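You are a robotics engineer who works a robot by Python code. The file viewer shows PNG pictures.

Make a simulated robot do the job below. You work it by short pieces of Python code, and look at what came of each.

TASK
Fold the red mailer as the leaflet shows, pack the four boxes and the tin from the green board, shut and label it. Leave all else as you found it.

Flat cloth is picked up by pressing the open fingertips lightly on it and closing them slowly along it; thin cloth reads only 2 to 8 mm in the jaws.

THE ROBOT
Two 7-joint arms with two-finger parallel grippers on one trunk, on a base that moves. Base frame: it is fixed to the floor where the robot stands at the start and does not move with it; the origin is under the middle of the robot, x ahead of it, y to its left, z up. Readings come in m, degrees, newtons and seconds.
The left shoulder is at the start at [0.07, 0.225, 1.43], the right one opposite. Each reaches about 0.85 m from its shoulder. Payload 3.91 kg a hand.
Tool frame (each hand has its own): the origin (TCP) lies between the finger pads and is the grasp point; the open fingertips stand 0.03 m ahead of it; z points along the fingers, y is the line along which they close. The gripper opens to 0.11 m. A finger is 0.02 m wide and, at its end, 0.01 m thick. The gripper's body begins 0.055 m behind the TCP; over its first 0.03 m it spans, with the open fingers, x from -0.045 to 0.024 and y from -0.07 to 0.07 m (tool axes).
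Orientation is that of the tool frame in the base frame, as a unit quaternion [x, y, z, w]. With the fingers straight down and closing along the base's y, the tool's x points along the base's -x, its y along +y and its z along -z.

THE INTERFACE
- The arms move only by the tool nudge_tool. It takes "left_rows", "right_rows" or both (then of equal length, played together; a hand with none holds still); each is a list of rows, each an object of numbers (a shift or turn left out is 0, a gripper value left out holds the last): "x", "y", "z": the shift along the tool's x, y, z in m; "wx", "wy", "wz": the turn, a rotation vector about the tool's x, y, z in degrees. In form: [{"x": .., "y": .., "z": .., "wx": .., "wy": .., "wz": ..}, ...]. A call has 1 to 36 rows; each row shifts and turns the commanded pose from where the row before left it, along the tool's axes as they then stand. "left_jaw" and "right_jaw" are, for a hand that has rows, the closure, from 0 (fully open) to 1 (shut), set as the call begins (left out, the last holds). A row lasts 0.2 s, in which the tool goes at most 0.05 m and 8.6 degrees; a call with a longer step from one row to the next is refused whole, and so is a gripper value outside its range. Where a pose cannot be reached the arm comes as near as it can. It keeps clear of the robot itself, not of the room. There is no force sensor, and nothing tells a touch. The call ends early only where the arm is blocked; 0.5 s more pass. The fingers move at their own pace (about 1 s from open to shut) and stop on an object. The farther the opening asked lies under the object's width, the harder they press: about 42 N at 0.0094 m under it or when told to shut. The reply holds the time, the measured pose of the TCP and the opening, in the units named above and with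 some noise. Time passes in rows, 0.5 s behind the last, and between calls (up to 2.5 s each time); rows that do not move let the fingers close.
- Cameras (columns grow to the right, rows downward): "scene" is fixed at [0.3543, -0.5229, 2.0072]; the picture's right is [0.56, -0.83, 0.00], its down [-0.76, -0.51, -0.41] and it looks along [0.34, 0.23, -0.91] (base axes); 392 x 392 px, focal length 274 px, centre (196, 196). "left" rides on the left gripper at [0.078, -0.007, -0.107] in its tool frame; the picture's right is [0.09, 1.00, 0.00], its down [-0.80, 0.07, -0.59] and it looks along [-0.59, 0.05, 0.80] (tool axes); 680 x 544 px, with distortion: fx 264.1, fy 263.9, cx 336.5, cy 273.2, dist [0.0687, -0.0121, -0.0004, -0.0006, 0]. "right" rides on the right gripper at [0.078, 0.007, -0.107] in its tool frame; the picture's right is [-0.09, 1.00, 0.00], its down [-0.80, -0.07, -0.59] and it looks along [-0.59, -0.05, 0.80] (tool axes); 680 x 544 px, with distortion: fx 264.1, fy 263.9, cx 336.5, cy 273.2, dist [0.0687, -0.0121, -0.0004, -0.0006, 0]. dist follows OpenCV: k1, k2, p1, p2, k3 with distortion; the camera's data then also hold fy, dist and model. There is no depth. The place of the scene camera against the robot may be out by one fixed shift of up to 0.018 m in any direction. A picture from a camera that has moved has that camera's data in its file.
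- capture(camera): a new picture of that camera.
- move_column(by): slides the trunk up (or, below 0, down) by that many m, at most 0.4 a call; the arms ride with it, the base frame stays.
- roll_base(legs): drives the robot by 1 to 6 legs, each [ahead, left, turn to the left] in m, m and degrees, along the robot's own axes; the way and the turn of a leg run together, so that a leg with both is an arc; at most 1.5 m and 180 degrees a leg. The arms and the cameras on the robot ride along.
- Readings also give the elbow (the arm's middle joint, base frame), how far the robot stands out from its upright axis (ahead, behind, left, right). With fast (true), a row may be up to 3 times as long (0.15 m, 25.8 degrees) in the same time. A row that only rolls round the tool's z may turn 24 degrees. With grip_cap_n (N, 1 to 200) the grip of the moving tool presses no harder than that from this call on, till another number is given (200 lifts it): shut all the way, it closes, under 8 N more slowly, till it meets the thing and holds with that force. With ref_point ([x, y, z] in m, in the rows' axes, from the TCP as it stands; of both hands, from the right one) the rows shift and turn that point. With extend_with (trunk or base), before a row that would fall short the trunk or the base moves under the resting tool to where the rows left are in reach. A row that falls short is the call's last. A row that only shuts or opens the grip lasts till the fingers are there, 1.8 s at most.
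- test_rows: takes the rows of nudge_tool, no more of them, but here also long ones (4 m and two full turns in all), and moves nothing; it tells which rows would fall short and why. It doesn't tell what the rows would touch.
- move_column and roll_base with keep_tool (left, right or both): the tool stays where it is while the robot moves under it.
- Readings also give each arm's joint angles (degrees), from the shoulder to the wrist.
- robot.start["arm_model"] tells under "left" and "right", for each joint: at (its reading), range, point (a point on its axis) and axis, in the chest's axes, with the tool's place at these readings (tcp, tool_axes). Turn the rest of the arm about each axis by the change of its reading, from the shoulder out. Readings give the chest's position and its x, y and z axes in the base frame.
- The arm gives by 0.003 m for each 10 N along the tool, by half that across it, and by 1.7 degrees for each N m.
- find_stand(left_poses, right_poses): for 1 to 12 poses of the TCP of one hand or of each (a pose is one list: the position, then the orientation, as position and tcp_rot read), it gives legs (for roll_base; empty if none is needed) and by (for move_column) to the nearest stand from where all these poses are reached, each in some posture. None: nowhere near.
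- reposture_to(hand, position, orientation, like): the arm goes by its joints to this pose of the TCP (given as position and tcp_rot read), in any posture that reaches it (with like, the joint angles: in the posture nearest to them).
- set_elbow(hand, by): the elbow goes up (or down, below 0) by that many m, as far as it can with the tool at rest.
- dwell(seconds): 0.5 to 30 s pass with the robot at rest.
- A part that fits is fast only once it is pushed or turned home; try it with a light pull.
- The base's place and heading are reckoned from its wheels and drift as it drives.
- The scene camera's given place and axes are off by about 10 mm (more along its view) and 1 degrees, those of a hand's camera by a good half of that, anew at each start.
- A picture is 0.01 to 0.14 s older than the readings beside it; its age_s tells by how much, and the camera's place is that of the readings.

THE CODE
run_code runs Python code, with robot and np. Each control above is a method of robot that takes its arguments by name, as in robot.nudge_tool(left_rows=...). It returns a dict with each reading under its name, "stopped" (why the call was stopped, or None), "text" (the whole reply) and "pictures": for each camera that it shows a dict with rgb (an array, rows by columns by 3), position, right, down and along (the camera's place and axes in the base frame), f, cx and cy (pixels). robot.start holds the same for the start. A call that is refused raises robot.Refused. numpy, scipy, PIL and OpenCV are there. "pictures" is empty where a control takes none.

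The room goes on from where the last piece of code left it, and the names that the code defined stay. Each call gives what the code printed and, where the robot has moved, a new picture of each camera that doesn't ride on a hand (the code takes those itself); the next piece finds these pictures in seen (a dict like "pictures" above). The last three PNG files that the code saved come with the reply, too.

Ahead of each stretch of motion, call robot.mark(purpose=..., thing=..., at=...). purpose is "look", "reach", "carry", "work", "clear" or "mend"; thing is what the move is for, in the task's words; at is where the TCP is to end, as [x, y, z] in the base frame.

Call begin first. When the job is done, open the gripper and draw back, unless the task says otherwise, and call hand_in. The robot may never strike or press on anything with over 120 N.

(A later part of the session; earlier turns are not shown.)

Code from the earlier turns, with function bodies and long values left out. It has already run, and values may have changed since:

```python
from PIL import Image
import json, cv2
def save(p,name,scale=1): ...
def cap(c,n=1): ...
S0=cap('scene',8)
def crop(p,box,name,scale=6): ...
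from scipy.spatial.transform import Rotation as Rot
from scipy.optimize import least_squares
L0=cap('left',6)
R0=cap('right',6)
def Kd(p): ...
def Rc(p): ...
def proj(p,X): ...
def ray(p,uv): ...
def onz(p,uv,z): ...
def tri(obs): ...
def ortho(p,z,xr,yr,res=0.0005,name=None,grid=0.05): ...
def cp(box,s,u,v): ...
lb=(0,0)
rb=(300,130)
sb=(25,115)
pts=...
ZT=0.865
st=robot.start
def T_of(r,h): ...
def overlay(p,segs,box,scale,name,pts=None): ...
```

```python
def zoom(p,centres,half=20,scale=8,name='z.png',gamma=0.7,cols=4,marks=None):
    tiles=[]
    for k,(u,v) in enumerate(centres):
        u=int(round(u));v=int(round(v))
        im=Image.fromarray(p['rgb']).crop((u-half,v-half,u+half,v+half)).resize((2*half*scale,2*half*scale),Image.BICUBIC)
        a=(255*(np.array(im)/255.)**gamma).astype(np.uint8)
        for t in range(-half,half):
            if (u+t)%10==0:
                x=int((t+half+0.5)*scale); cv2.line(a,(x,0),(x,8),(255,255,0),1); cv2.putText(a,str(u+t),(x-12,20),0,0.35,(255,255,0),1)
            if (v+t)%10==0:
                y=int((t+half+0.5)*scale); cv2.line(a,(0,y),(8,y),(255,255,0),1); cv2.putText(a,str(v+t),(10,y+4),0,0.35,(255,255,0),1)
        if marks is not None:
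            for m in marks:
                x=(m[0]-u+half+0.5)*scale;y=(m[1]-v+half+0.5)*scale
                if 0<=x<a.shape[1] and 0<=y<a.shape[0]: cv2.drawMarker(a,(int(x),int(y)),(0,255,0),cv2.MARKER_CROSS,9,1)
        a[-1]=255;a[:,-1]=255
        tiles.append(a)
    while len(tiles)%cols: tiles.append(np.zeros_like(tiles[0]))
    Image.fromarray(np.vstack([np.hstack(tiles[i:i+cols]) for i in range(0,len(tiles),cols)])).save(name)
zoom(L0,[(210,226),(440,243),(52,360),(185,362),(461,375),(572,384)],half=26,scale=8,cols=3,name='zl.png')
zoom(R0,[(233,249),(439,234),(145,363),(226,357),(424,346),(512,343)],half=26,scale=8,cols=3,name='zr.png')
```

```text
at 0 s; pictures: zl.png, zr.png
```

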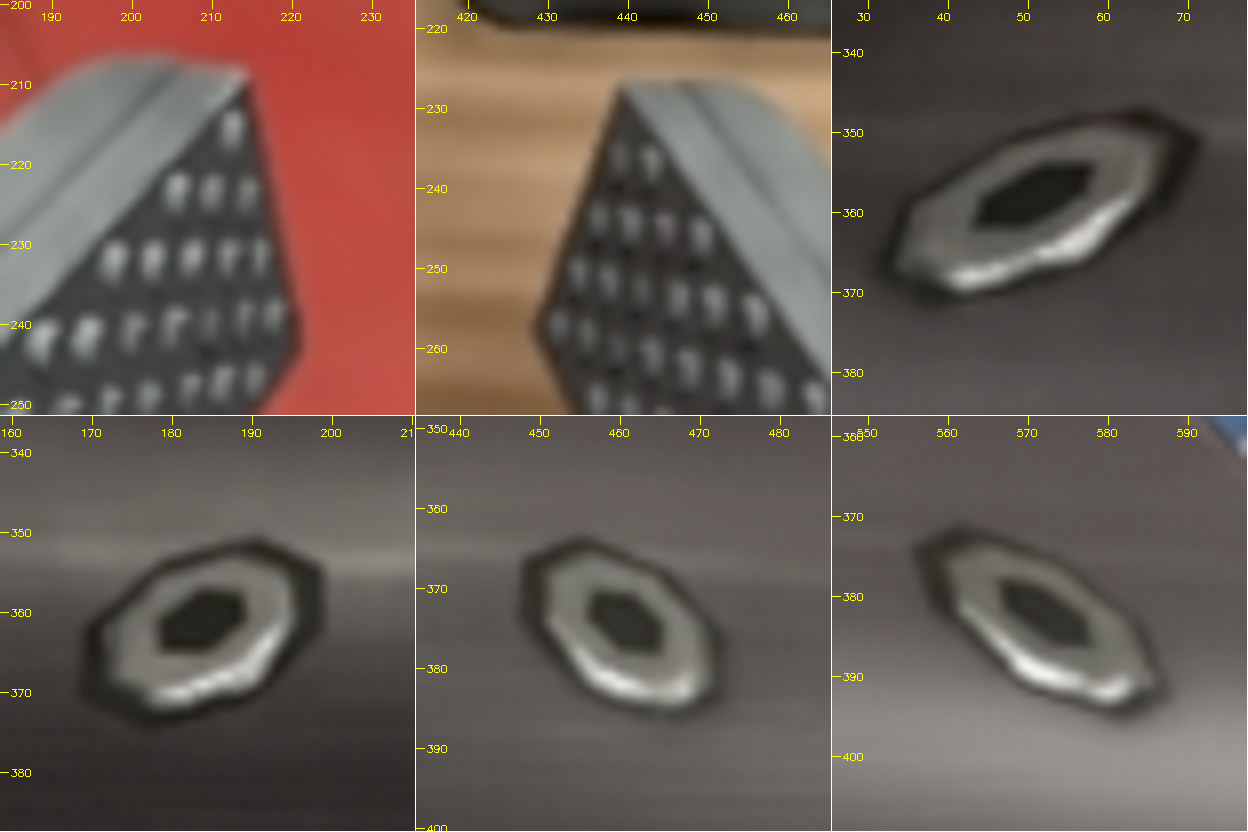

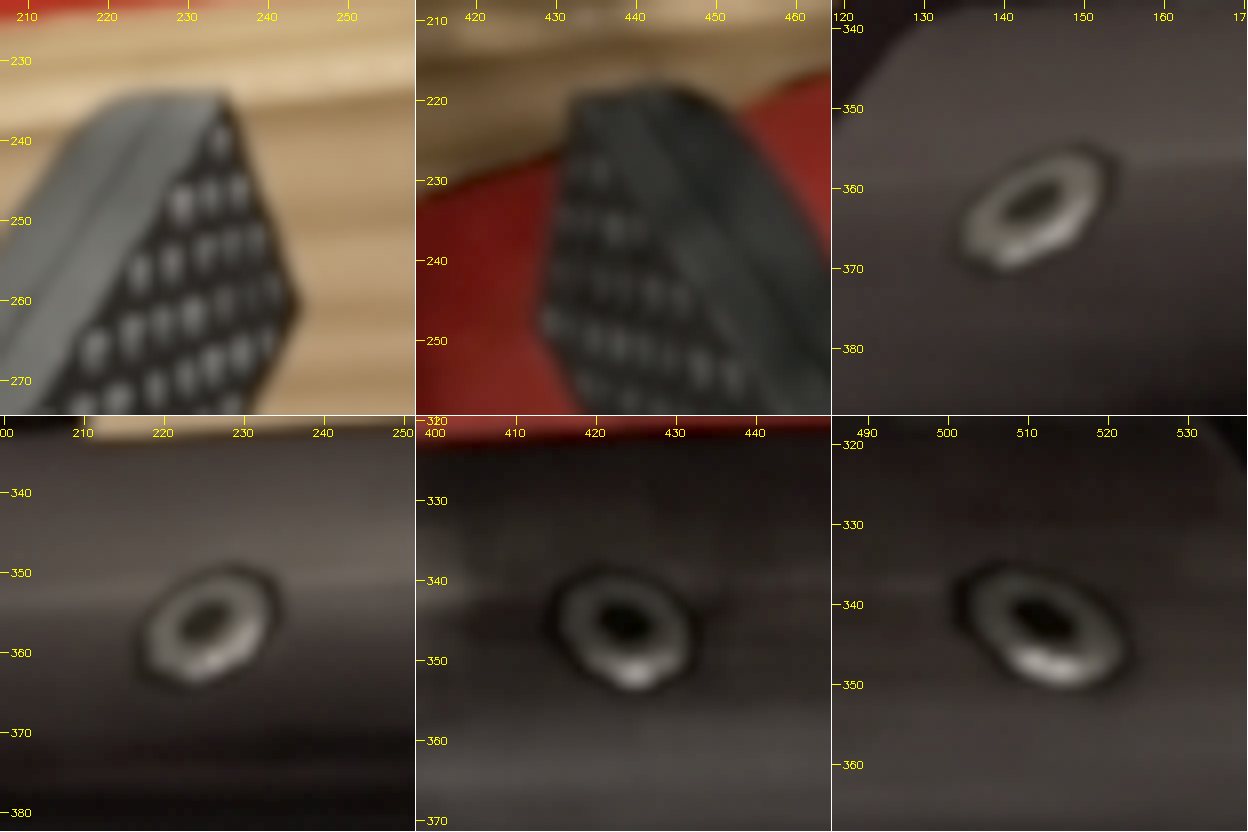

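```python
zoom(L0,[cp(lb,3.5,*q) for q in [(238,60),(480,40),(623,60),(720,330),(470,395),(500,500),(571,623),(1035,326),(1146,838),(945,885),(752,917),(985,992),(935,1028),(822,1059),(125,1007),(80,958)]],half=18,scale=9,cols=4,name='zl.png',gamma=0.8)
zoom(R0,[cp(rb,3.5,*q) for q in [(1247,310),(1204,380),(1171,463),(1118,600),(1101,669),(1290,708),(1050,775),(1168,842),(1140,900),(795,255),(380,368),(190,460),(215,575),(408,526),(436,597),(55,650)]],half=18,scale=9,cols=4,name='zr.png',gamma=0.6)
```

```text
at 0 s; pictures: zl.png, zr.png
```

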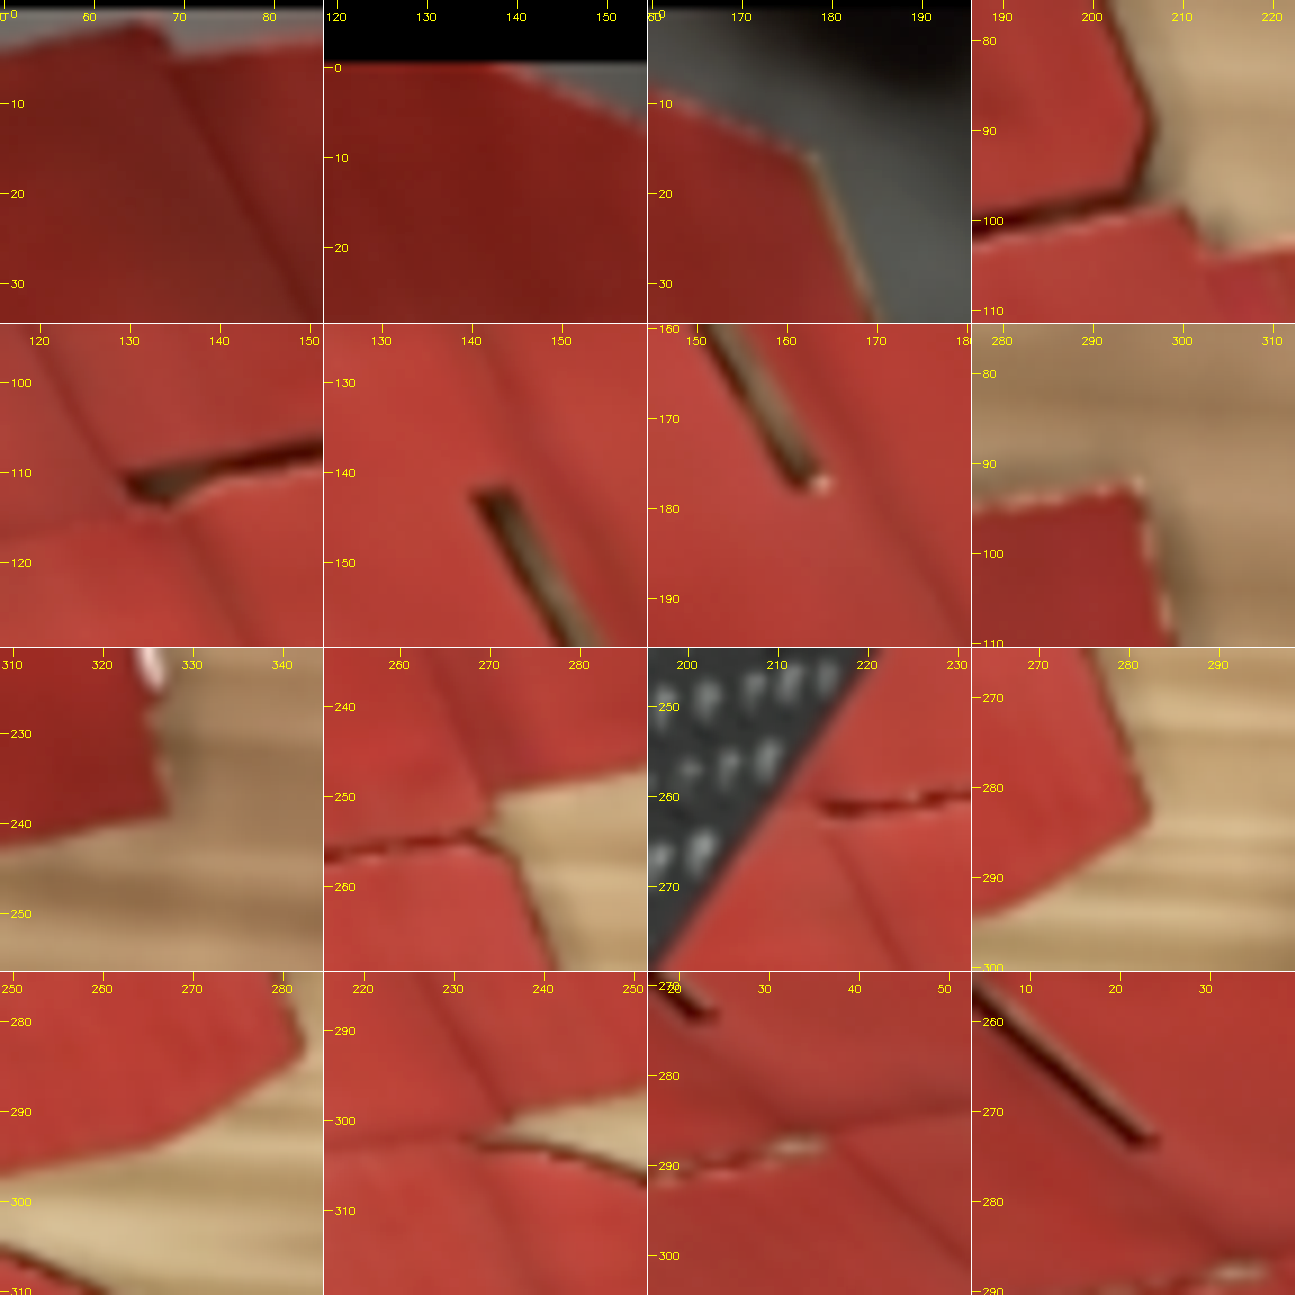

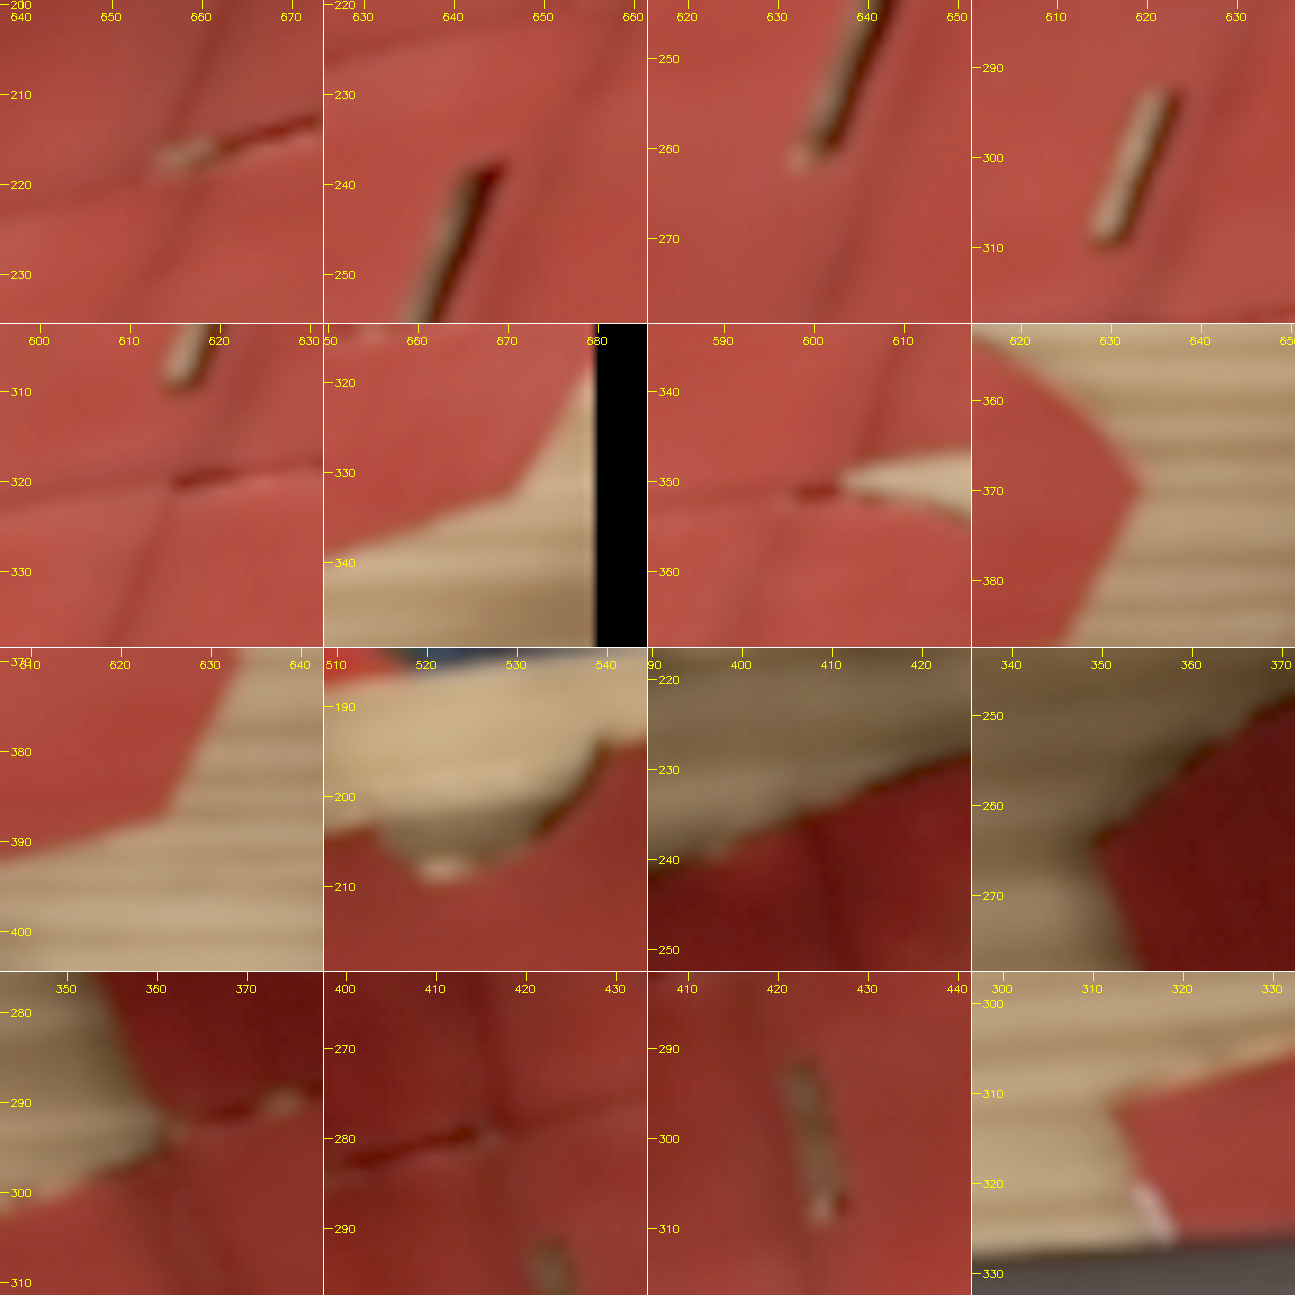

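```python
def Rx(a): return Rot.from_euler('x',a,degrees=True).as_matrix()
def Ry(a): return Rot.from_euler('y',a,degrees=True).as_matrix()
def Rz(a): return Rot.from_euler('z',a,degrees=True).as_matrix()
def corr(p,c):
    # c: 3 shifts along the camera's own axes, 3 turns (rad) about them
    q=dict(p); M=Rc(p)
    q['position']=np.array(p['position'])+M.T@c[:3]
    M2=Rot.from_rotvec(c[3:6]).as_matrix().T@M
    q['right'],q['down'],q['along']=M2
    return q
# panel maps, box frame: X away, Y left, Z up (top surface of the floor is Z=0)
def panels(g):
    P={}
    def fr(o,e1,e2): return (np.array(o,float),np.array(e1,float),np.array(e2,float))
    def child(o,along,out,n,ang):
        a=np.radians(ang); return o,along,out*np.cos(a)+n*np.sin(a),n*np.cos(a)-out*np.sin(a)
    X,Y,Z=np.eye(3)
    P['floor']=(np.zeros(3),X,Y,Z)
    P['F']=child(-g['b']*X,Y,-X,Z,g['F']); P['B']=child(g['b']*X,Y,X,Z,g['B'])
    for s,n in ((1,'L'),(-1,'R')):
        P[n]=child(s*g['a']*Y,X,s*Y,Z,g[n])
        o,al,ou,nn=P[n]; P[n+'r']=child(o+ou*g['H'],al,ou,nn,g[n+'r'])
        o,al,ou,nn=P[n+'r']; P[n+'i']=child(o+ou*g['rim'],al,ou,nn,g[n+'i'])
        for w in 'FB':
            o,al,ou,nn=P[w]; P[w+n]=child(o+s*al*g['ae'],ou,s*al,nn,g[w+n])
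    o,al,ou,nn=P['B']; P['lid']=child(o+ou*g['Hb'],al,ou,nn,g['lid'])
    o,al,ou,nn=P['lid']; P['T']=child(o+ou*g['dl'],al,ou,nn,g['T'])
    for s,n in ((1,'L'),(-1,'R')):
        P['D'+n]=child(o+s*al*g['al'],ou,s*al,nn,g['D'+n])
    return P
def BP(g,name,s,t,n=0,P=None):
    o,al,ou,nn=(P or panels(g))[name]
    return np.array([g['x'],g['y'],g['z']])+Rz(g['yaw'])@(o+al*s+ou*t+nn*n)
def ev(g,e): return eval(e,{},g) if isinstance(e,str) else e
g0=dict(x=0.54,y=0.13,z=0.867,yaw=14,a=0.118,ae=0.115,b=0.08,H=0.065,Hb=0.065,Hf=0.065,rim=0.007,hi=0.063,bi=0.075,bo=0.078,le=0.07,ht=0.048,hb=0.005,ys=0.112,s1=0.025,s2=0.056,dl=0.16,al=0.11,dh=0.058,d1=0.075,d2=0.125,th=0.06,
 F=3,B=2,L=2,R=2,Lr=0,Rr=0,Li=3,Ri=3,FL=2,FR=2,BL=2,BR=2,lid=0,T=2,DL=2,DR=2)
s8=lambda u,v: cp(sb,8,u,v)
OB={'left':[('F','ae','Hf',66.5,1.5),('FL','ht','le',178.3,15.7),('FL','hb','le',207,89.5),('floor','-b','ae',129.5,113.5),('floor','-s2','ys',142.3,141.8),('floor','-s1','ys',162.8,178.2),('L','-bo','H',210,98),('Li','-bi','hi',295.3,92.3),('Li','bi','hi',327.5,239.3),('L','bi','H',270.5,249.8),('L','-bi','H',212.5,104.3),('floor','b','ae',214,261.3),('BL','ht','le',282.5,283.3),('B','ae','Hb',236.5,300.5),('floor','b','-ae',36.5,287),('floor','s2','-ys',22.5,273.8)],
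'right':[('floor','-b','ae',654.5,218),('floor','-s2','ys',643.5,237.5),('floor','-s1','ys',633.8,261.7),('floor','s1','ys',622,292.7),('floor','s2','ys',615.5,310),('floor','b','ae',614.5,320.5),('BL','ht','le',671,332.5),('B','ae','Hb',603,350),('DL','d1','dh',633.5,369.5),('DL','d2','dh',625,387.7),('F',0,'Hf',527,198.3),('F','-ae','Hf',407.5,235),('FR','ht','le',349,264.5),('floor','-b','-ae',416.5,279.3),('floor','-s2','-ys',422,291),('floor','-s1','-ys',425.5,309),('Ri','-bi','hi',311.3,311)],
'scene':[('Li','bi','hi',*s8(213,390)),('Li','-bi','hi',*s8(83,588)),('Ri','bi','hi',*s8(1030,650)),('Ri','-bi','hi',*s8(935,875)),('floor','b','ae',*s8(443,447)),('floor','-b','ae',*s8(298,680)),('floor','b','-ae',*s8(797,565)),('floor','-b','-ae',*s8(680,808)),('BL','ht','le',*s8(368,347)),('BR','ht','le',*s8(950,528)),('FL','ht','le',*s8(135,712)),('FR','ht','le',*s8(768,928)),('B','ae','Hb',*s8(490,357)),('B','-ae','Hb',*s8(843,463)),('lid','al','dl',*s8(612,168)),('lid','-al','dl',*s8(932,253)),('DL','d2','dh',*s8(513,172)),('DL','d1','dh',*s8(472,245)),('DR','d2','dh',*s8(1007,318)),('DR','d1','dh',*s8(985,385)),('T','al-0.015','th',*s8(690,97)),('T','0.015-al','th',*s8(940,165))]}
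GO={'left':[(214.7,208.3),(221.5,242.3),(438.8,227.0),(428.2,257.7),(51.0,357.8),(183.8,361.2),(460.7,374.3),(572.0,382.0)],
'right':[(235.0,233.7),(244.3,260.7),(432.0,219.2),(427.5,248.3),(143.7,361.7),(224.8,355.8),(423.6,345.3),(512.2,342.2)]}
# nominal mounts from the start
MT={'left':(np.array([0.078,-0.007,-0.107]),),'right':(np.array([0.078,0.007,-0.107]),)}
for h,p in (('left',L0),('right',R0)):
    t,Rm=T_of(st,h); MT[h]=(MT[h][0],Rc(p)@Rm)
def toolcam(h):
    p=dict(L0 if h=='left' else R0); p['position']=MT[h][0]; p['right'],p['down'],p['along']=MT[h][1]; return p
def gpts(k,w=0.055):
    xa,xb,zt,sx,sz,y1,y2=k
    return np.array([[xa,-w,zt],[xb,-w,zt],[xa,w,zt],[xb,w,zt],[sx,-y2,sz],[sx,-y1,sz],[sx,y1,sz],[sx,y2,sz]])
keys=list(g0.keys()); ang=['F','B','L','R','Lr','Rr','Li','Ri','FL','FR','BL','BR','lid','T','DL','DR']
PIC={'left':L0,'right':R0,'scene':S0}
k0=np.array([0.01,-0.01,0.03,0.024,-0.062,0.025,0.047])
def unpack(v):
    g=dict(zip(keys,v[:len(keys)])); c=v[len(keys):len(keys)+18].reshape(3,6); return g,dict(zip(['left','right','scene'],c)),v[-7:]
def res(v):
    g,C,k=unpack(v); r=[]; P=panels(g)
    for cam in OB:
        q=corr(PIC[cam],C[cam])
        X=np.array([BP(g,o[0],ev(g,o[1]),ev(g,o[2]),P=P) for o in OB[cam]])
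        r+=list((proj(q,X)-np.array([o[3:5] for o in OB[cam]])).ravel()/(0.5 if cam=='scene' else 0.8))
    for h in GO: r+=list((proj(corr(toolcam(h),C[h]),gpts(k))-np.array(GO[h])).ravel()/0.5)
    for cam in C:
        s=(1 if cam=='scene' else 0.6); r+=list(C[cam]/(s*np.array([0.012,0.012,0.025,0.0175,0.0175,0.0175])))
    r+=list((k-k0)/np.array([0.001,0.001,0.0007,0.005,0.01,0.02,0.02]))+[(k[0]+k[1])/0.0003]
    for a in ang: r.append((g[a]-g0[a])/(0.5 if a in('Lr','Rr') else 8))
    r+=[(g['rim']-0.007)/0.001,(g['Hb']-g['H'])/0.002,(g['Hf']-g['H'])/0.002,(g['hi']-g['H']+0.002)/0.002,(g['a']-g['ae']-0.002)/0.001,(g['th']-0.06)/0.005]
    return np.array(r)
v0=np.r_[[g0[k] for k in keys],np.zeros(18),k0]
sol=least_squares(res,v0,x_scale='jac',loss='soft_l1',f_scale=2)
g,C,kk=unpack(sol.x); sd=np.sqrt(np.diag(np.linalg.pinv(sol.jac.T@sol.jac)))
print('cost',sol.cost,len(sol.fun))
print({k:(round(g[k],4),round(s,4)) for k,s in zip(keys,sd)})
for i,c in enumerate(C): print(c,(C[c][:3]*1000).round(1),np.degrees(C[c][3:]).round(2),'sd',(sd[len(keys)+6*i:][:3]*1000).round(1),np.degrees(sd[len(keys)+6*i+3:][:3]).round(2))
print(kk.round(4)); print(sol.fun.round(1))
```

```text
cost 42.00885950395143 190
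{'x': (np.float64(0.5449), np.float64(0.0008)), 'y': (np.float64(0.142), np.float64(0.0004)), 'z': (np.float64(0.8606), np.float64(0.001)), 'yaw': (np.float64(15.0393), np.float64(0.0948)), 'a': (np.float64(0.1187), np.float64(0.0011)), 'ae': (np.float64(0.1154), np.float64(0.0003)), 'b': (np.float64(0.0776), np.float64(0.0004)), 'H': (np.float64(0.0681), np.float64(0.001)), 'Hb': (np.float64(0.0667), np.float64(0.0011)), 'Hf': (np.float64(0.0656), np.float64(0.0005)), 'rim': (np.float64(0.0068), np.float64(0.001)), 'hi': (np.float64(0.0652), np.float64(0.0012)), 'bi': (np.float64(0.0713), np.float64(0.0006)), 'bo': (np.float64(0.0777), np.float64(0.0006)), 'le': (np.float64(0.0723), np.float64(0.0006)), 'ht': (np.float64(0.048), np.float64(0.0006)), 'hb': (np.float64(0.0058), np.float64(0.0006)), 'ys': (np.float64(0.112), np.float64(0.0003)), 's1': (np.float64(0.024), np.float64(0.0006)), 's2': (np.float64(0.0562), np.float64(0.0004)), 'dl': (np.float64(0.1471), np.float64(0.0031)), 'al': (np.float64(0.1024), np.float64(0.0017)), 'dh': (np.float64(0.0654), np.float64(0.0022)), 'd1': (np.float64(0.0707), np.float64(0.0024)), 'd2': (np.float64(0.1223), np.float64(0.0026)), 'th': (np.float64(0.0613), np.float64(0.0031)), 'F': (np.float64(-0.318), np.float64(0.7412)), 'B': (np.float64(-0.6048), np.float64(0.9133)), 'L': (np.float64(0.3209), np.float64(1.7191)), 'R': (np.float64(-0.5636), np.float64(3.4388)), 'Lr': (np.float64(-0.016), np.float64(0.4992)), 'Rr': (np.float64(-0.0064), np.float64(0.4998)), 'Li': (np.float64(-0.9011), np.float64(3.5719)), 'Ri': (np.float64(1.432), np.float64(7.3042)), 'FL': (np.float64(0.6368), np.float64(1.3173)), 'FR': (np.float64(-1.1985), np.float64(1.4661)), 'BL': (np.float64(0.3488), np.float64(0.8161)), 'BR': (np.float64(1.2875), np.float64(3.5723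)), 'lid': (np.float64(2.1988), np.float64(1.5011)), 'T': (np.float64(0.7568), np.float64(4.4631)), 'DL': (np.float64(-3.2719), np.float64(2.0785)), 'DR': (np.float64(2.9223), np.float64(3.4677))}
left [ 4.   1.  19.9] [-0.03  0.13  0.11] sd [0.1 0.7 0.6] [0.23 0.08 0.06]
right [ 0.1 -1.8  2.5] [-0.56  0.8  -0.43] sd [0.3 0.7 0.7] [0.22 0.11 0.07]
scene [-2.9  6.2 22.8] [ 0.24  0.72 -0.15] sd [8.5 8.2 7.9] [0.38 0.43 0.2 ]
[ 0.0093 -0.0093  0.0299  0.0247 -0.0638  0.024   0.0436]
[-0.4  0.2 -0.6  0.4 -0.   0.   0.4 -0.5  0.2 -0.1  0.9 -0.3 -0.6  0.2
 -0.4 -1.9  0.8  0.4 -1.8 -1.   0.9  3.8  0.4  0.5  0.9  0.3 -0.2  0.5
 -1.4  1.1  0.1  0.2 -0.2  0.8 -0.5 -0.   0.1 -0.3  0.2 -0.6 -0.   0.1
  0.1 -0.1  0.5 -0.8  0.1 -0.1 -0.7  0.1  0.3 -0.1 -0.   0.  -0.3 -0.7
 -0.3 -0.   0.6 -0.   0.4  0.1  0.7 -0.9 -0.3 -0.4  0.2 -0.5 -0.5  1.6
 -0.  -0.9 -1.5  0.2 -1.5  0.3  0.8 -0.2  0.8 -0.5  0.  -0.7 -0.2 -0.
  0.1 -0.1  1.1  0.9 -0.7  0.1  0.5 -0.3  1.5  0.8  2.4 -0.6 -1.1  0.8
 -0.7  0.2 -0.3 -1.3  1.  -0.4 -1.8  0.7 -0.9 -0.8  0.9  0.9  0.1 -0.2
  0.4 -0.5  0.5 -0.9 -0.5 -0.6 -0.1 -0.3  0.2 -0.3  0.2  0.3 -0.4  1.1
 -0.1  0.1  0.5  0.2  0.6  1.4  0.3  0.9 -1.2 -0.4  0.6  0.1  0.6 -0.1
 -0.6 -0.2  0.6  0.1  1.3 -0.   0.2  0.2  0.  -0.2  0.2 -0.9  1.3 -0.7
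 -0.2  0.5  0.9  0.2  0.7 -0.1 -0.7  0.7 -0.1  0.1 -0.2 -0.1 -0.2 -0.
 -0.4 -0.3 -0.2 -0.3 -0.  -0.  -0.5 -0.2 -0.2 -0.4 -0.2 -0.1  0.3 -0.2
 -0.7  0.1 -0.2 -0.7 -1.2 -0.5  1.3  0.3]
at 0 s; pictures: none, as the robot has not moved
```

```python
G0=dict(g); CAL={k:v.copy() for k,v in C.items()}
def cc(p,c): return corr(p,CAL[c])
ZT=0.859
ortho(cc(S0,'scene'),ZT,(0.3,1.05),(-1.15,0.6),0.00125,'o_s.png',0.1)
a=ortho(cc(L0,'left'),ZT+0.0015,(0.33,0.80),(-0.2,0.55),0.0006)
b=ortho(cc(R0,'right'),ZT+0.0015,(0.33,0.80),(-0.2,0.55),0.0006)
Image.fromarray(np.vstack([a,b])).save('o_l.png')
AM=st['arm_model']
def fk(h,q,allp=False):
    m=AM[h]; Rm=np.eye(3); t=np.zeros(3); pts=[];axs=[]
    for i in range(7):
        p=np.array(m['point'][i]); ax=np.array(m['axis'][i]); ax=ax/np.linalg.norm(ax)
        pts.append(Rm@p+t); axs.append(Rm@ax)
        Ri=Rot.from_rotvec(ax*np.radians(q[i]-m['at'][i])).as_matrix()
        t=Rm@(p-Ri@p)+t; Rm=Rm@Ri
    A=np.array(m['tool_axes']).T; u,s,vt=np.linalg.svd(A); A=u@vt
    if allp: return Rm@np.array(m['tcp'])+t,Rm@A,np.array(pts),np.array(axs)
    return Rm@np.array(m['tcp'])+t,Rm@A
for h in ('left','right'):
    p,Rm=fk(h,st[h+'_joint angles']); print(p+st['chest position'],Rm.round(3))
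    p,Rm,pts,axs=fk(h,[0,0,0,0,0,0,0],True); print(p.round(3),Rm.round(2),pts.round(3),axs.round(2))
```

```text
[0.4573315  0.40869271 1.04547665] [[-1.    -0.     0.004]
 [-0.     1.     0.001]
 [-0.004  0.001 -1.   ]]
[ 0.068  0.224 -0.849] [[-1.  0.  0.]
 [ 0.  1.  0.]
 [-0.  0. -1.]] [[ 0.066  0.154  0.   ]
 [ 0.066  0.224  0.001]
 [ 0.066  0.224 -0.089]
 [ 0.087  0.224 -0.299]
 [ 0.068  0.224 -0.584]
 [ 0.068  0.224 -0.659]
 [ 0.068  0.224 -0.714]] [[ 0. -1. -0.]
 [ 1. -0.  0.]
 [-0. -0.  1.]
 [-0. -1. -0.]
 [ 1. -0.  0.]
 [-0. -1. -0.]
 [-0. -0.  1.]]
[ 0.36507943 -0.08053812  1.01137645] [[-1.     0.001  0.003]
 [ 0.001  1.     0.001]
 [-0.003  0.001 -1.   ]]
[ 0.069 -0.226 -0.85 ] [[-1. -0.  0.]
 [-0.  1.  0.]
 [-0.  0. -1.]] [[ 0.066 -0.156  0.   ]
 [ 0.066 -0.226  0.   ]
 [ 0.066 -0.226 -0.09 ]
 [ 0.087 -0.226 -0.3  ]
 [ 0.068 -0.226 -0.585]
 [ 0.068 -0.226 -0.66 ]
 [ 0.068 -0.226 -0.715]] [[ 0. -1. -0.]
 [-1.  0. -0.]
 [ 0.  0. -1.]
 [ 0. -1. -0.]
 [-1.  0. -0.]
 [-0. -1. -0.]
 [ 0.  0. -1.]]
at 0 s; pictures: o_s.png, o_l.png
```

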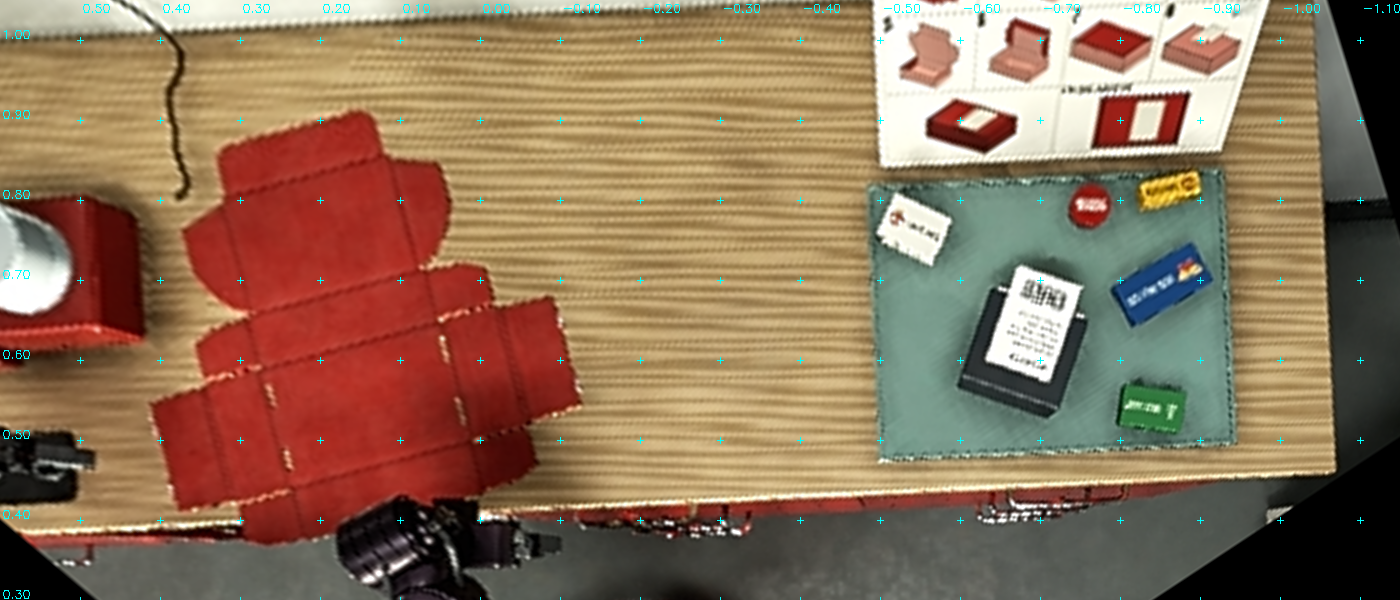

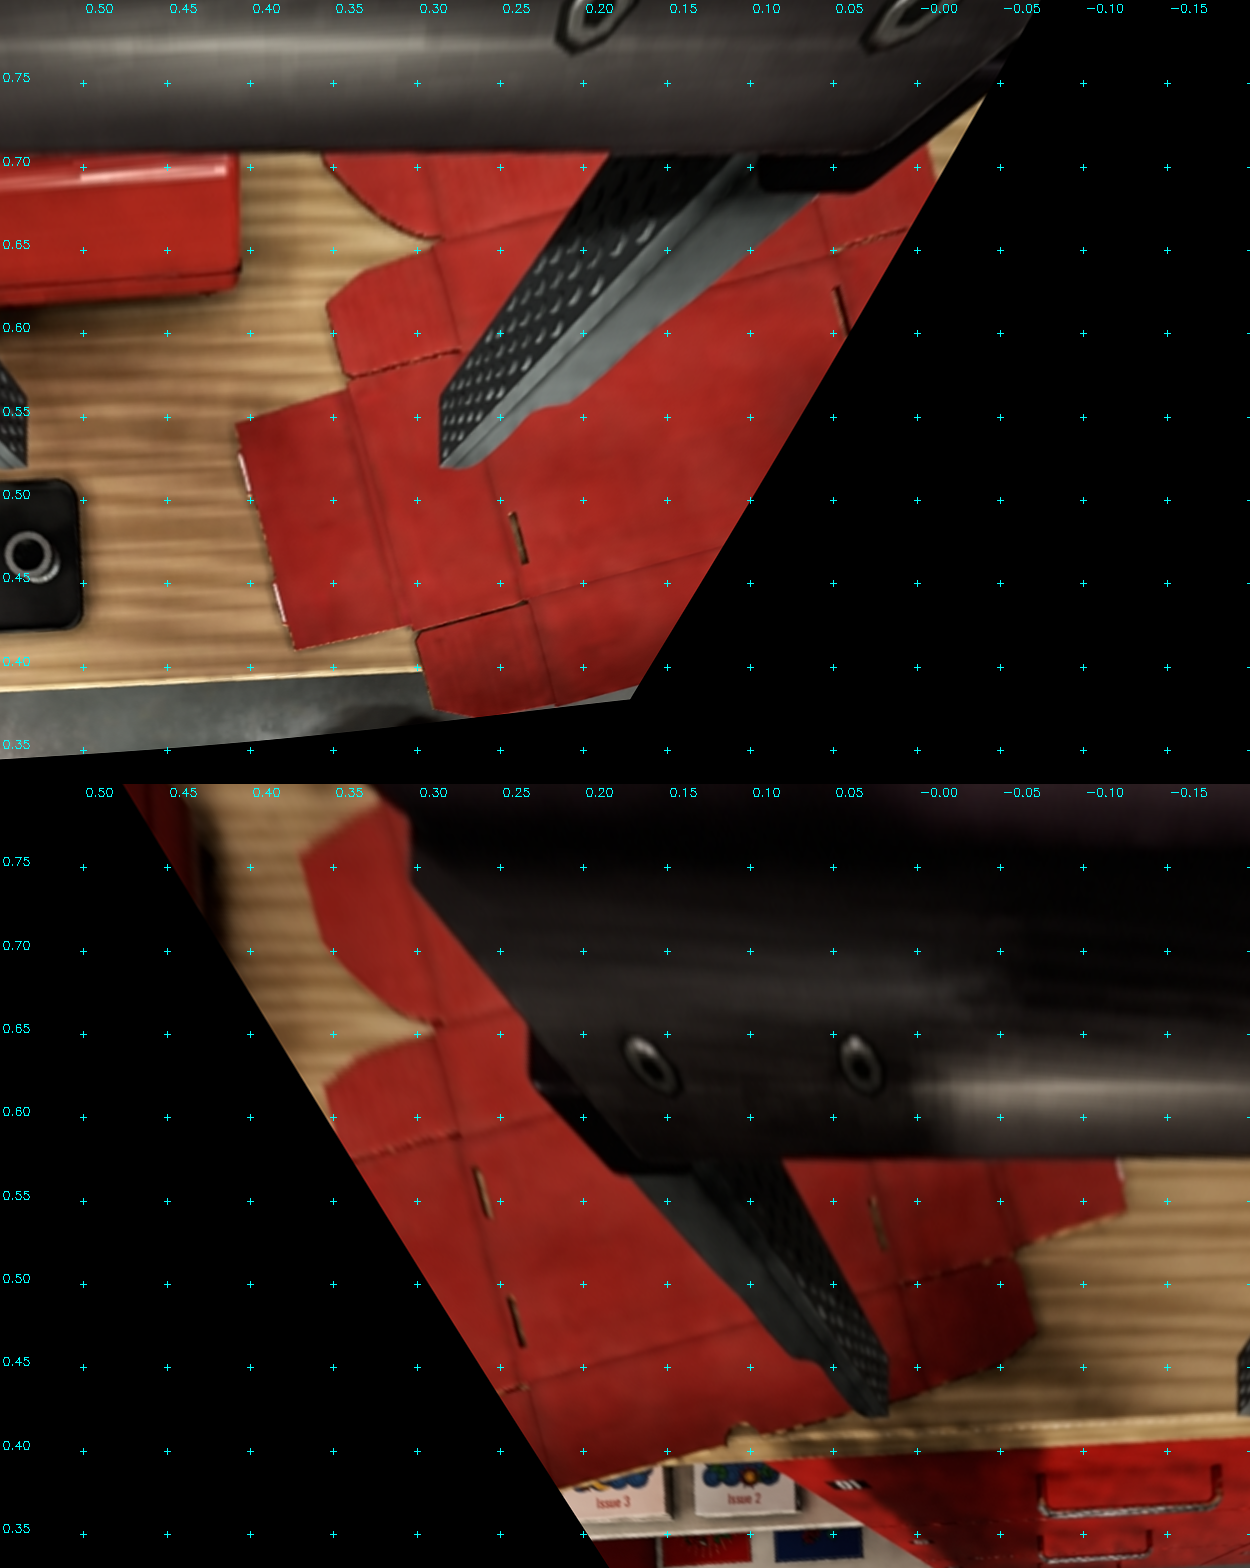

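```python
from scipy.spatial.transform import Slerp
RD=np.array([[-1.,0,0],[0,1,0],[0,0,-1]])   # fingers down, camera toward the robot
def ori(yaw=0,pitch=0,roll=0,spin=0):
    # spin about the fingers first; pitch>0: wrist leans toward the robot; roll>0: wrist leans to the left; yaw about the vertical
    return Rz(yaw)@Rx(-roll)@Ry(-pitch)@Rz(spin)@RD
def tip(p,Rm,off=(0,0,0.03)): return (np.array(p,float)-Rm@np.array(off,float),Rm)
def step(a,b):
    d=a[1].T@(b[0]-a[0]); w=np.degrees(Rot.from_matrix(a[1].T@b[1]).as_rotvec())
    return dict(x=float(d[0]),y=float(d[1]),z=float(d[2]),wx=float(w[0]),wy=float(w[1]),wz=float(w[2]))
def rows_of(start,poses):
    out=[];a=start
    for b in poses: out.append(step(a,b)); a=b
    return out
def dist(a,b): return np.linalg.norm(b[0]-a[0]),np.degrees(Rot.from_matrix(a[1].T@b[1]).magnitude())
def lerp(a,b,t):
    return (a[0]+(b[0]-a[0])*t,a[1]@Rot.from_rotvec(t*Rot.from_matrix(a[1].T@b[1]).as_rotvec()).as_matrix())
def line(a,b,v=0.04,w=8,n=None):
    d,an=dist(a,b); n=n or max(1,int(np.ceil(max(d/v,an/w)-1e-9)))
    return [lerp(a,b,(i+1)/n) for i in range(n)]
def flow(wps,v=0.04,w=7.5,n=None,r=0.35,ease=True):
    # rounded path through waypoints, evenly timed
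    pts=[wps[0]]
    for i in range(1,len(wps)-1):
        a=lerp(wps[i],wps[i-1],r); b=lerp(wps[i],wps[i+1],r)
        pts+=line(pts[-1],a,n=10)
        for t in np.linspace(0,1,13)[1:]: pts.append(lerp(lerp(a,wps[i],t),lerp(wps[i],b,t),t))
    pts+=line(pts[-1],wps[-1],n=10)
    return retime(pts,v,w,n,ease)
def retime(pts,v=0.04,w=7.5,n=None,ease=False):
    c=np.r_[0,np.cumsum([max(dist(a,b)[0]/v,dist(a,b)[1]/w,1e-9) for a,b in zip(pts[:-1],pts[1:])])]
    m=int(np.ceil(c[-1]-1e-6))+(1 if ease else 0); n=max(n or 0,m,1)
    wt=np.ones(n)
    if ease and n>2: wt[0]=0.6; wt[-1]=0.4
    out=[]
    for s in np.cumsum(wt)/wt.sum()*c[-1]:
        i=min(np.searchsorted(c,s,side='right')-1,len(pts)-2); out.append(lerp(pts[i],pts[i+1],min(1,(s-c[i])/(c[i+1]-c[i]))))
    return out
def ik(h,pose,chest,q0,wq=1e-3,qref=None):
    cp_,cR=chest; pt=cR.T@(pose[0]-cp_); Rt=cR.T@pose[1]; rg=np.array(AM[h]['range'])
    q=np.array(q0,float); qref=q.copy() if qref is None else np.array(qref,float)
    for it in range(60):
        p,Rm,pts,axs=fk(h,q,True)
        e=np.r_[pt-p,0.25*Rot.from_matrix(Rt@Rm.T).as_rotvec()]
        J=np.vstack([np.cross(axs,p-pts).T,0.25*axs.T])
        m=np.minimum(q-rg[:,0],rg[:,1]-q); W=np.clip(m/15,0.02,1)
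        grad=np.where(q-rg[:,0]<rg[:,1]-q,1,-1)*np.clip((20-m)/20,0,1)**2*0.05
        Ji=(W[:,None]*J.T)@np.linalg.inv(J@(W[:,None]*J.T)+1e-5*np.eye(6))
        dq=Ji@e+((np.eye(7)-np.linalg.pinv(J)@J)@grad if it<45 else 0)
        dq*=min(1,0.25/max(1e-9,np.abs(dq).max()))
        q=np.clip(q+np.degrees(dq),rg[:,0],rg[:,1])
    p,Rm,pts,axs=fk(h,q,True)
    return q,np.linalg.norm(pt-p),np.degrees(Rot.from_matrix(Rt@Rm.T).magnitude()),cR@pts[3]+cp_
TY=2.65
def Bx(gb,X,Y,Z): return np.array([gb['x'],gb['y'],gb['z']])+Rz(gb['yaw'])@np.array([X,Y,Z])
GT=dict(G0); GT.update(x=0.411+0.046*0.15+0.078+0.025,y=-0.15,yaw=TY)
for a in ang: GT[a]=0
print(GT['x'])
key={'left':[('press',tip(Bx(G0,-0.015,0.05,0),ori(G0['yaw']))),('hold',tip(Bx(GT,-0.015,0.05,0),ori(TY)))],
'right':[('F0',tip(Bx(GT,-0.125,-0.08,-0.025),ori(TY,45))),('F1',tip(Bx(GT,-0.065,-0.08,0.05),ori(TY,10,-10))),
('D0',tip(Bx(GT,0.24,-0.13,0),ori(TY,10))),('D1',tip(Bx(GT,0.24,-0.135,0.025),ori(TY,15,-45))),
('D2',(Bx(GT,0.03,-0.15,0.16),Rz(TY)@Ry(-90)@ori(0,15,-45))),
('S0',tip(Bx(GT,0,-0.27,0),ori(TY,0,0,90))),('S1',tip(Bx(GT,0,-0.06,0.08),ori(TY,0,0,90))),('S2',tip(Bx(GT,0,-0.10,0.02),ori(TY,0,15,90)))]}
for bx,cz in ((0.0,1.43),(0.05,1.33),(0.08,1.33),(0.08,1.25),(0.11,1.30)):
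    print('base',bx,cz); ch=(np.array([bx,-0.17,cz]),Rz(TY))
    for h in key:
        q=st[h+'_joint angles']
        for n,ps in key[h]:
            q,ep,er,el=ik(h,ps,ch,q); print('  ',n,q.round(0),round(ep,3),round(er,1),el.round(2))
```

```text
0.5209
base 0.0 1.43
   press [ 24.   0.  14.  56.  29. -79. -29.] 0.0 0.0 [0.2  0.07 1.16]
   hold [ 19. -14. -18.  57.  34. -78. -12.] 0.0 0.0 [ 0.17 -0.02  1.16]
   F0 [  5.  27. -76.  87.  46. -41.  42.] 0.0 0.0 [ 0.11 -0.51  1.16]
   F1 [  3.   3. -10.  90. -51. -76.  62.] 0.0 0.0 [ 0.11 -0.4   1.13]
   D0 [ 57.  -9. -11.   3.   6. -64.   4.] 0.135 14.1 [ 0.33 -0.33  1.29]
   D1 [ 54.  -1.  48.   9.  -9. -71. -19.] 0.13 12.1 [ 0.33 -0.39  1.26]
   D2 [ 16.   6.  19.  40. -77.  26. -32.] 0.0 0.0 [ 0.18 -0.43  1.15]
   S0 [ 30.  21. -19.  52. -66. -59. -20.] 0.0 0.0 [ 0.24 -0.49  1.2 ]
   S1 [ 30.  -5. -10.  59. -73. -89.  -6.] 0.0 0.0 [ 0.24 -0.35  1.18]
   S2 [ 36.   1. -35.  47. -56. -81.  -8.] 0.0 0.0 [ 0.27 -0.38  1.2 ]
base 0.05 1.33
   press [  11.    7.    5.   88.   32. -101.  -25.] 0.0 0.0 [0.18 0.1  1.04]
   hold [  12.   -1.  -34.   88.   35. -101.   -1.] 0.0 0.0 [0.19 0.04 1.04]
   F0 [  25.   33. -109.  109.   78.  -60.   32.] 0.0 0.0 [ 0.24 -0.54  1.09]
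   F1 [-11. -11.  -7. 116. -28. -96.  32.] 0.0 0.0 [ 0.09 -0.34  1.04]
   D0 [ 65.  -7. -10.   5.  -8. -60.  18.] 0.005 0.5 [ 0.4  -0.34  1.22]
   D1 [ 59.   0.  55.  12.  -2. -67. -23.] 0.0 0.0 [ 0.39 -0.4   1.19]
   D2 [  83.  -23.  147.   96.   -9. -115. -141.] 0.06 12.1 [ 0.4  -0.27  1.28]
   S0 [  15.   -9.   28.   87.  -66. -106.  -50.] 0.0 0.0 [ 0.22 -0.35  1.05]
   S1 [  12.  -13.  -11.   96.  -26. -113.  -52.] 0.0 0.0 [ 0.21 -0.32  1.05]
   S2 [  15.   -1.  -23.   87.  -27. -109.  -42.] 0.0 0.0 [ 0.22 -0.38  1.05]
base 0.08 1.33
   press [   5.    7.    6.   94.   32. -102.  -26.] 0.0 0.0 [0.18 0.1  1.04]
   hold [   8.    2.  -37.   95.   34. -102.    3.] 0.0 0.0 [0.19 0.06 1.04]
   F0 [  4.  33. -91. 111.  77. -48.  18.] 0.0 0.0 [ 0.18 -0.54  1.07]
   F1 [-16.  -1. -20. 122.   5. -95.  15.] 0.0 0.0 [ 0.09 -0.39  1.04]
   D0 [ 45.  -6.  -8.  38.   2. -74.   9.] 0.0 0.0 [ 0.38 -0.35  1.14]
   D1 [ 48.  -9.  52.  37. -24. -77.  -4.] 0.0 0.0 [ 0.38 -0.35  1.14]
   D2 [ -9.  -3.  24.  92. -72.  18.  -7.] 0.0 0.0 [ 0.13 -0.39  1.03]
   S0 [ 52.  52. -71.  92. -78. -23.  33.] 0.0 0.0 [ 0.33 -0.61  1.21]
   S1 [  89.   21. -107.   95.  -73.   -2.   74.] 0.0 0.0 [ 0.45 -0.47  1.32]
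   S2 [  90.    8. -124.   85.  -71.    0.   78.] 0.0 0.0 [ 0.46 -0.4   1.32]
base 0.08 1.25
   press [   7.   10.    7.  104.   23. -114.  -17.] 0.0 0.0 [0.19 0.11 0.96]
   hold [  10.    2.  -33.  105.   17. -114.   16.] 0.0 0.0 [0.21 0.06 0.96]
   F0 [  73.   28. -138.  132.    6.  -92.  125.] 0.0 0.0 [ 0.42 -0.51  1.16]
   F1 [  -8.    1.  -23.  130.    9. -109.   16.] 0.0 0.0 [ 0.13 -0.39  0.95]
   D0 [ 44.  -6.  -9.  52.   5. -87.   6.] 0.0 0.0 [ 0.38 -0.35  1.05]
   D1 [ 49. -18.  52.  56. -12. -91. -10.] 0.0 0.0 [ 0.38 -0.3   1.07]
   D2 [  97.  -23.  147.  117.   -8. -115. -139.] 0.123 24.1 [ 0.43 -0.27  1.27]
   S0 [   6.   -7.   15.  110.  -20. -115.  -86.] 0.0 0.0 [ 0.2  -0.36  0.96]
   S1 [  15.   -7.  -23.  109.    0. -115.  -66.] 0.036 10.9 [ 0.25 -0.35  0.97]
   S2 [  16.    5.  -33.  103.    0. -115.  -60.] 0.023 7.0 [ 0.26 -0.4   0.97]
base 0.11 1.3
   press [  -0.    8.    7.  104.   30. -107.  -23.] 0.0 0.0 [0.18 0.1  1.  ]
   hold [   5.    6.  -38.  105.   26. -107.   12.] 0.0 0.0 [0.21 0.08 1.  ]
   F0 [  68.   20. -141.  124.   -6.  -94.  143.] 0.0 0.0 [ 0.45 -0.47  1.18]
   F1 [ -22.  -15.   -7.  129.  -41. -101.   40.] 0.0 0.0 [ 0.09 -0.32  1.02]
   D0 [ 39.  -1. -10.  54. -30. -82.  39.] 0.0 0.0 [ 0.39 -0.37  1.08]
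   D1 [ 43.  -9.  51.  47. -57. -81.  28.] 0.0 0.0 [ 0.4  -0.35  1.09]
   D2 [  86.  -23.  147.  113.   -5. -115. -146.] 0.118 25.9 [ 0.46 -0.27  1.27]
   S0 [   3.  -16.   27.  107.  -51. -110.  -69.] 0.0 0.0 [ 0.22 -0.32  1.01]
   S1 [   6.   -3.  -26.  111.    0. -115.  -64.] 0.012 3.8 [ 0.24 -0.37  1.01]
   S2 [  10.    8.  -36.  103.   -0. -115.  -56.] 0.002 0.5 [ 0.26 -0.42  1.01]
at 0 s; pictures: none, as the robot has not moved
```

```python
r=robot.capture(camera='right'); print(r.keys(), r['text'])
ps=np.array([robot.capture(camera='left')['pictures']['left']['position'] for i in range(8)]); print(ps.mean(0),ps.std(0))
def shift(ps,b=(0.08,-0.17,-0.10),yaw=TY):
    return (Rz(-yaw)@(ps[0]-np.array([b[0],b[1],0]))-np.array([0,0,b[2]]),Rz(-yaw)@ps[1])
cur={h:T_of(st,h) for h in ('left','right')}
pl=[shift(tip(Bx(GT,-0.015,0.05,0.06),ori(TY)))]*4
pr=[shift(tip(Bx(GT,-0.17,-0.08,0.05),ori(TY,30))),shift(tip(Bx(GT,-0.135,-0.08,-0.025),ori(TY,30))),shift(tip(Bx(GT,-0.065,-0.09,0.05),ori(TY,10,-15))),shift(tip(Bx(GT,0.24,-0.13,0),ori(TY,10)))]
t=robot.test_rows(left_rows=rows_of(cur['left'],pl),right_rows=rows_of(cur['right'],pr)); print(t)
```

```text
dict_keys(['stopped', 'text', 'taken', 'pictures']) taken
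[0.3816 0.401  1.1495] [5.55111512e-17 1.11022302e-16 0.00000000e+00]
{'stopped': None, 'text': "left hand would fall short: row 1, 2, 3, 4 (row 1: the arm would meet the robot's body; short by 0.338 m and 0.0 degrees; another posture of the arm reaches the last pose; with extend_with the robot looks for a place from which the rows are in reach)", 'left hand would fall short': "row 1, 2, 3, 4 (row 1: the arm would meet the robot's body; short by 0.338 m and 0.0 degrees; another posture of the arm reaches the last pose; with extend_with the robot looks for a place from which the rows are in reach)", 'pictures': {}}
at 0 s; pictures: scene
```

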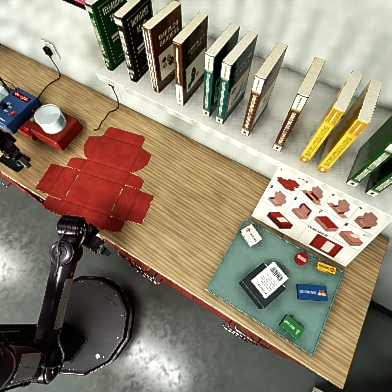

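```python
def tr(**k):
    t=robot.test_rows(**k); return t['text']
for spin in (0,90):
  for dy in (0.2,0.18,0.16,0.15,0.14,0.13,0.12,0.11):
    ps=(cur['right'][0]+np.array([0,dy,0]),ori(0,0,0,spin))
    print(spin,dy,tr(left_rows=rows_of(cur['left'],[(ps[0]+[0,0.08,0],ps[1]),ps]))[:130])
pl2=[shift(tip(Bx(GT,-0.015,0.25,0.06),ori(TY)))]*2+[pl[0]]*2
print(tr(left_rows=rows_of(cur['left'],pl2),right_rows=rows_of(cur['right'],pr)))
print((ori(0,0,0,90)@np.array([1,0,0])).round(2))
```

```text
0 0.2 left hand would fall short: row 1, 2 (row 1: the arm would meet the robot's body; short by 0.196 m and 0.0 degrees; another postur
0 0.18 left hand would fall short: row 1, 2 (row 1: the arm would meet the robot's body; short by 0.211 m and 0.0 degrees; another postur
0 0.16 left hand would fall short: row 1, 2 (row 1: the arm would meet the robot's body; short by 0.234 m and 0.0 degrees; another postur
0 0.15 left hand would fall short: row 1, 2 (row 1: the arm would meet the robot's body; short by 0.242 m and 0.0 degrees; another postur
0 0.14 left hand would fall short: row 1, 2 (row 1: the arm would meet the robot's body; short by 0.25 m and 0.0 degrees; another posture
0 0.13 left hand would fall short: row 1, 2 (row 1: the arm would meet the robot's body; short by 0.259 m and 0.0 degrees; another postur
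0 0.12 left hand would fall short: row 1, 2 (row 1: the arm would meet the robot's body; short by 0.271 m and 0.0 degrees; another postur
0 0.11 left hand would fall short: row 1, 2 (row 1: the arm would meet the robot's body; short by 0.281 m and 0.0 degrees; another postur
90 0.2 left hand would fall short: row 1, 2 (row 1: the arm would meet the robot's body; short by 0.229 m and 90.0 degrees; another postu
90 0.18 left hand would fall short: row 1, 2 (row 1: the arm would meet the robot's body; short by 0.247 m and 90.0 degrees; another postu
90 0.16 left hand would fall short: row 1, 2 (row 1: the arm would meet the robot's body; short by 0.265 m and 90.0 degrees; another postu
90 0.15 left hand would fall short: row 1, 2 (row 1: the arm would meet the robot's body; short by 0.276 m and 90.0 degrees; another postu
90 0.14 left hand would fall short: row 1, 2 (row 1: the arm would meet the robot's body; short by 0.285 m and 90.0 degrees; another postu
90 0.13 left hand would fall short: row 1, 2 (row 1: the arm would meet the robot's body; short by 0.295 m and 90.0 degrees; another postu
90 0.12 left hand would fall short: row 1, 2 (row 1: the arm would meet the robot's body; short by 0.304 m and 90.0 degrees; the last pose
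90 0.11 left hand would fall short: row 1, 2 (row 1: the arm would meet the robot's body; short by 0.313 m and 90.0 degrees; the last pose
left hand would fall short: row 1, 2, 3, 4 (row 1: the arm would meet the robot's body; short by 0.132 m and 0.0 degrees; another posture of the arm reaches the last pose; with extend_with the robot looks for a place from which the rows are in reach)
[-0. -1.  0.]
at 0 s; pictures: scene
```

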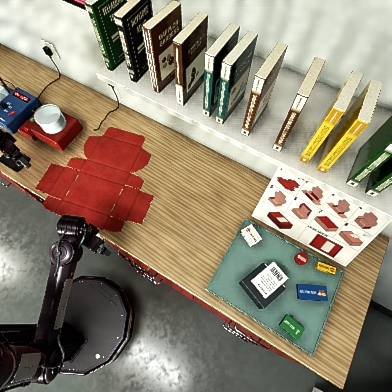

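```python
cl=cur['left']
for d in ([0,-0.02,0],[0,-0.05,0],[0,-0.1,0],[0,-0.2,0],[0,-0.25,0],[0,-0.3,0],[0,0.1,0],[0.1,0,0],[0.05,-0.2,-0.05],[0,0,-0.1],[-0.05,0,0],[-0.1,0,0]):
    ps=(cl[0]+np.array(d),cl[1])
    print(d,'|',tr(left_rows=rows_of(cl,[ps]))[:150],'|',tr(left_rows=rows_of(cl,line(cl,ps,0.03)))[:150])
```

```text
[0, -0.02, 0] | every row is in reach | every row is in reach
[0, -0.05, 0] | left hand would fall short: row 1 (row 1: the arm would meet the robot's body; short by 0.023 m and 0.0 degrees; another posture of the arm reaches th | left hand would fall short: row 2 (row 2: the arm would meet the robot's body; short by 0.024 m and 0.0 degrees; another posture of the arm reaches th
[0, -0.1, 0] | left hand would fall short: row 1 (row 1: the arm would meet the robot's body; short by 0.073 m and 0.0 degrees; another posture of the arm reaches th | left hand would fall short: row 2, 3, 4 (row 2: the arm would meet the robot's body; short by 0.024 m and 0.0 degrees; another posture of the arm reac
[0, -0.2, 0] | left hand would fall short: row 1 (row 1: the arm would meet the robot's body; short by 0.173 m and 0.0 degrees; another posture of the arm reaches th | left hand would fall short: row 2, 3, 4, 5, 6, 7 (row 2: the arm would meet the robot's body; short by 0.027 m and 0.0 degrees; another posture of the
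[0, -0.25, 0] | left hand would fall short: row 1 (row 1: the arm would meet the robot's body; short by 0.223 m and 0.0 degrees; another posture of the arm reaches th | left hand would fall short: row 2, 3, 4, 5, 6, 7, 8, 9 (row 2: the arm would meet the robot's body; short by 0.028 m and 0.0 degrees; another posture 
[0, -0.3, 0] | left hand would fall short: row 1 (row 1: the arm would meet the robot's body; short by 0.273 m and 0.0 degrees; another posture of the arm reaches th | left hand would fall short: row 2, 3, 4, 5, 6, 7, 8, 9, 10 (row 2: the arm would meet the robot's body; short by 0.029 m and 0.0 degrees; another post
[0, 0.1, 0] | every row is in reach | every row is in reach
[0.1, 0, 0] | every row is in reach | every row is in reach
[0.05, -0.2, -0.05] | left hand would fall short: row 1 (row 1: the arm would meet the robot's body; short by 0.159 m and 0.0 degrees; another posture of the arm reaches th | left hand would fall short: row 3, 4, 5, 6, 7, 8 (row 3: the arm would meet the robot's body; short by 0.026 m and 0.0 degrees; another posture of the
[0, 0, -0.1] | every row is in reach | every row is in reach
[-0.05, 0, 0] | every row is in reach | every row is in reach
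[-0.1, 0, 0] | every row is in reach | every row is in reach
at 0 s; pictures: scene
```

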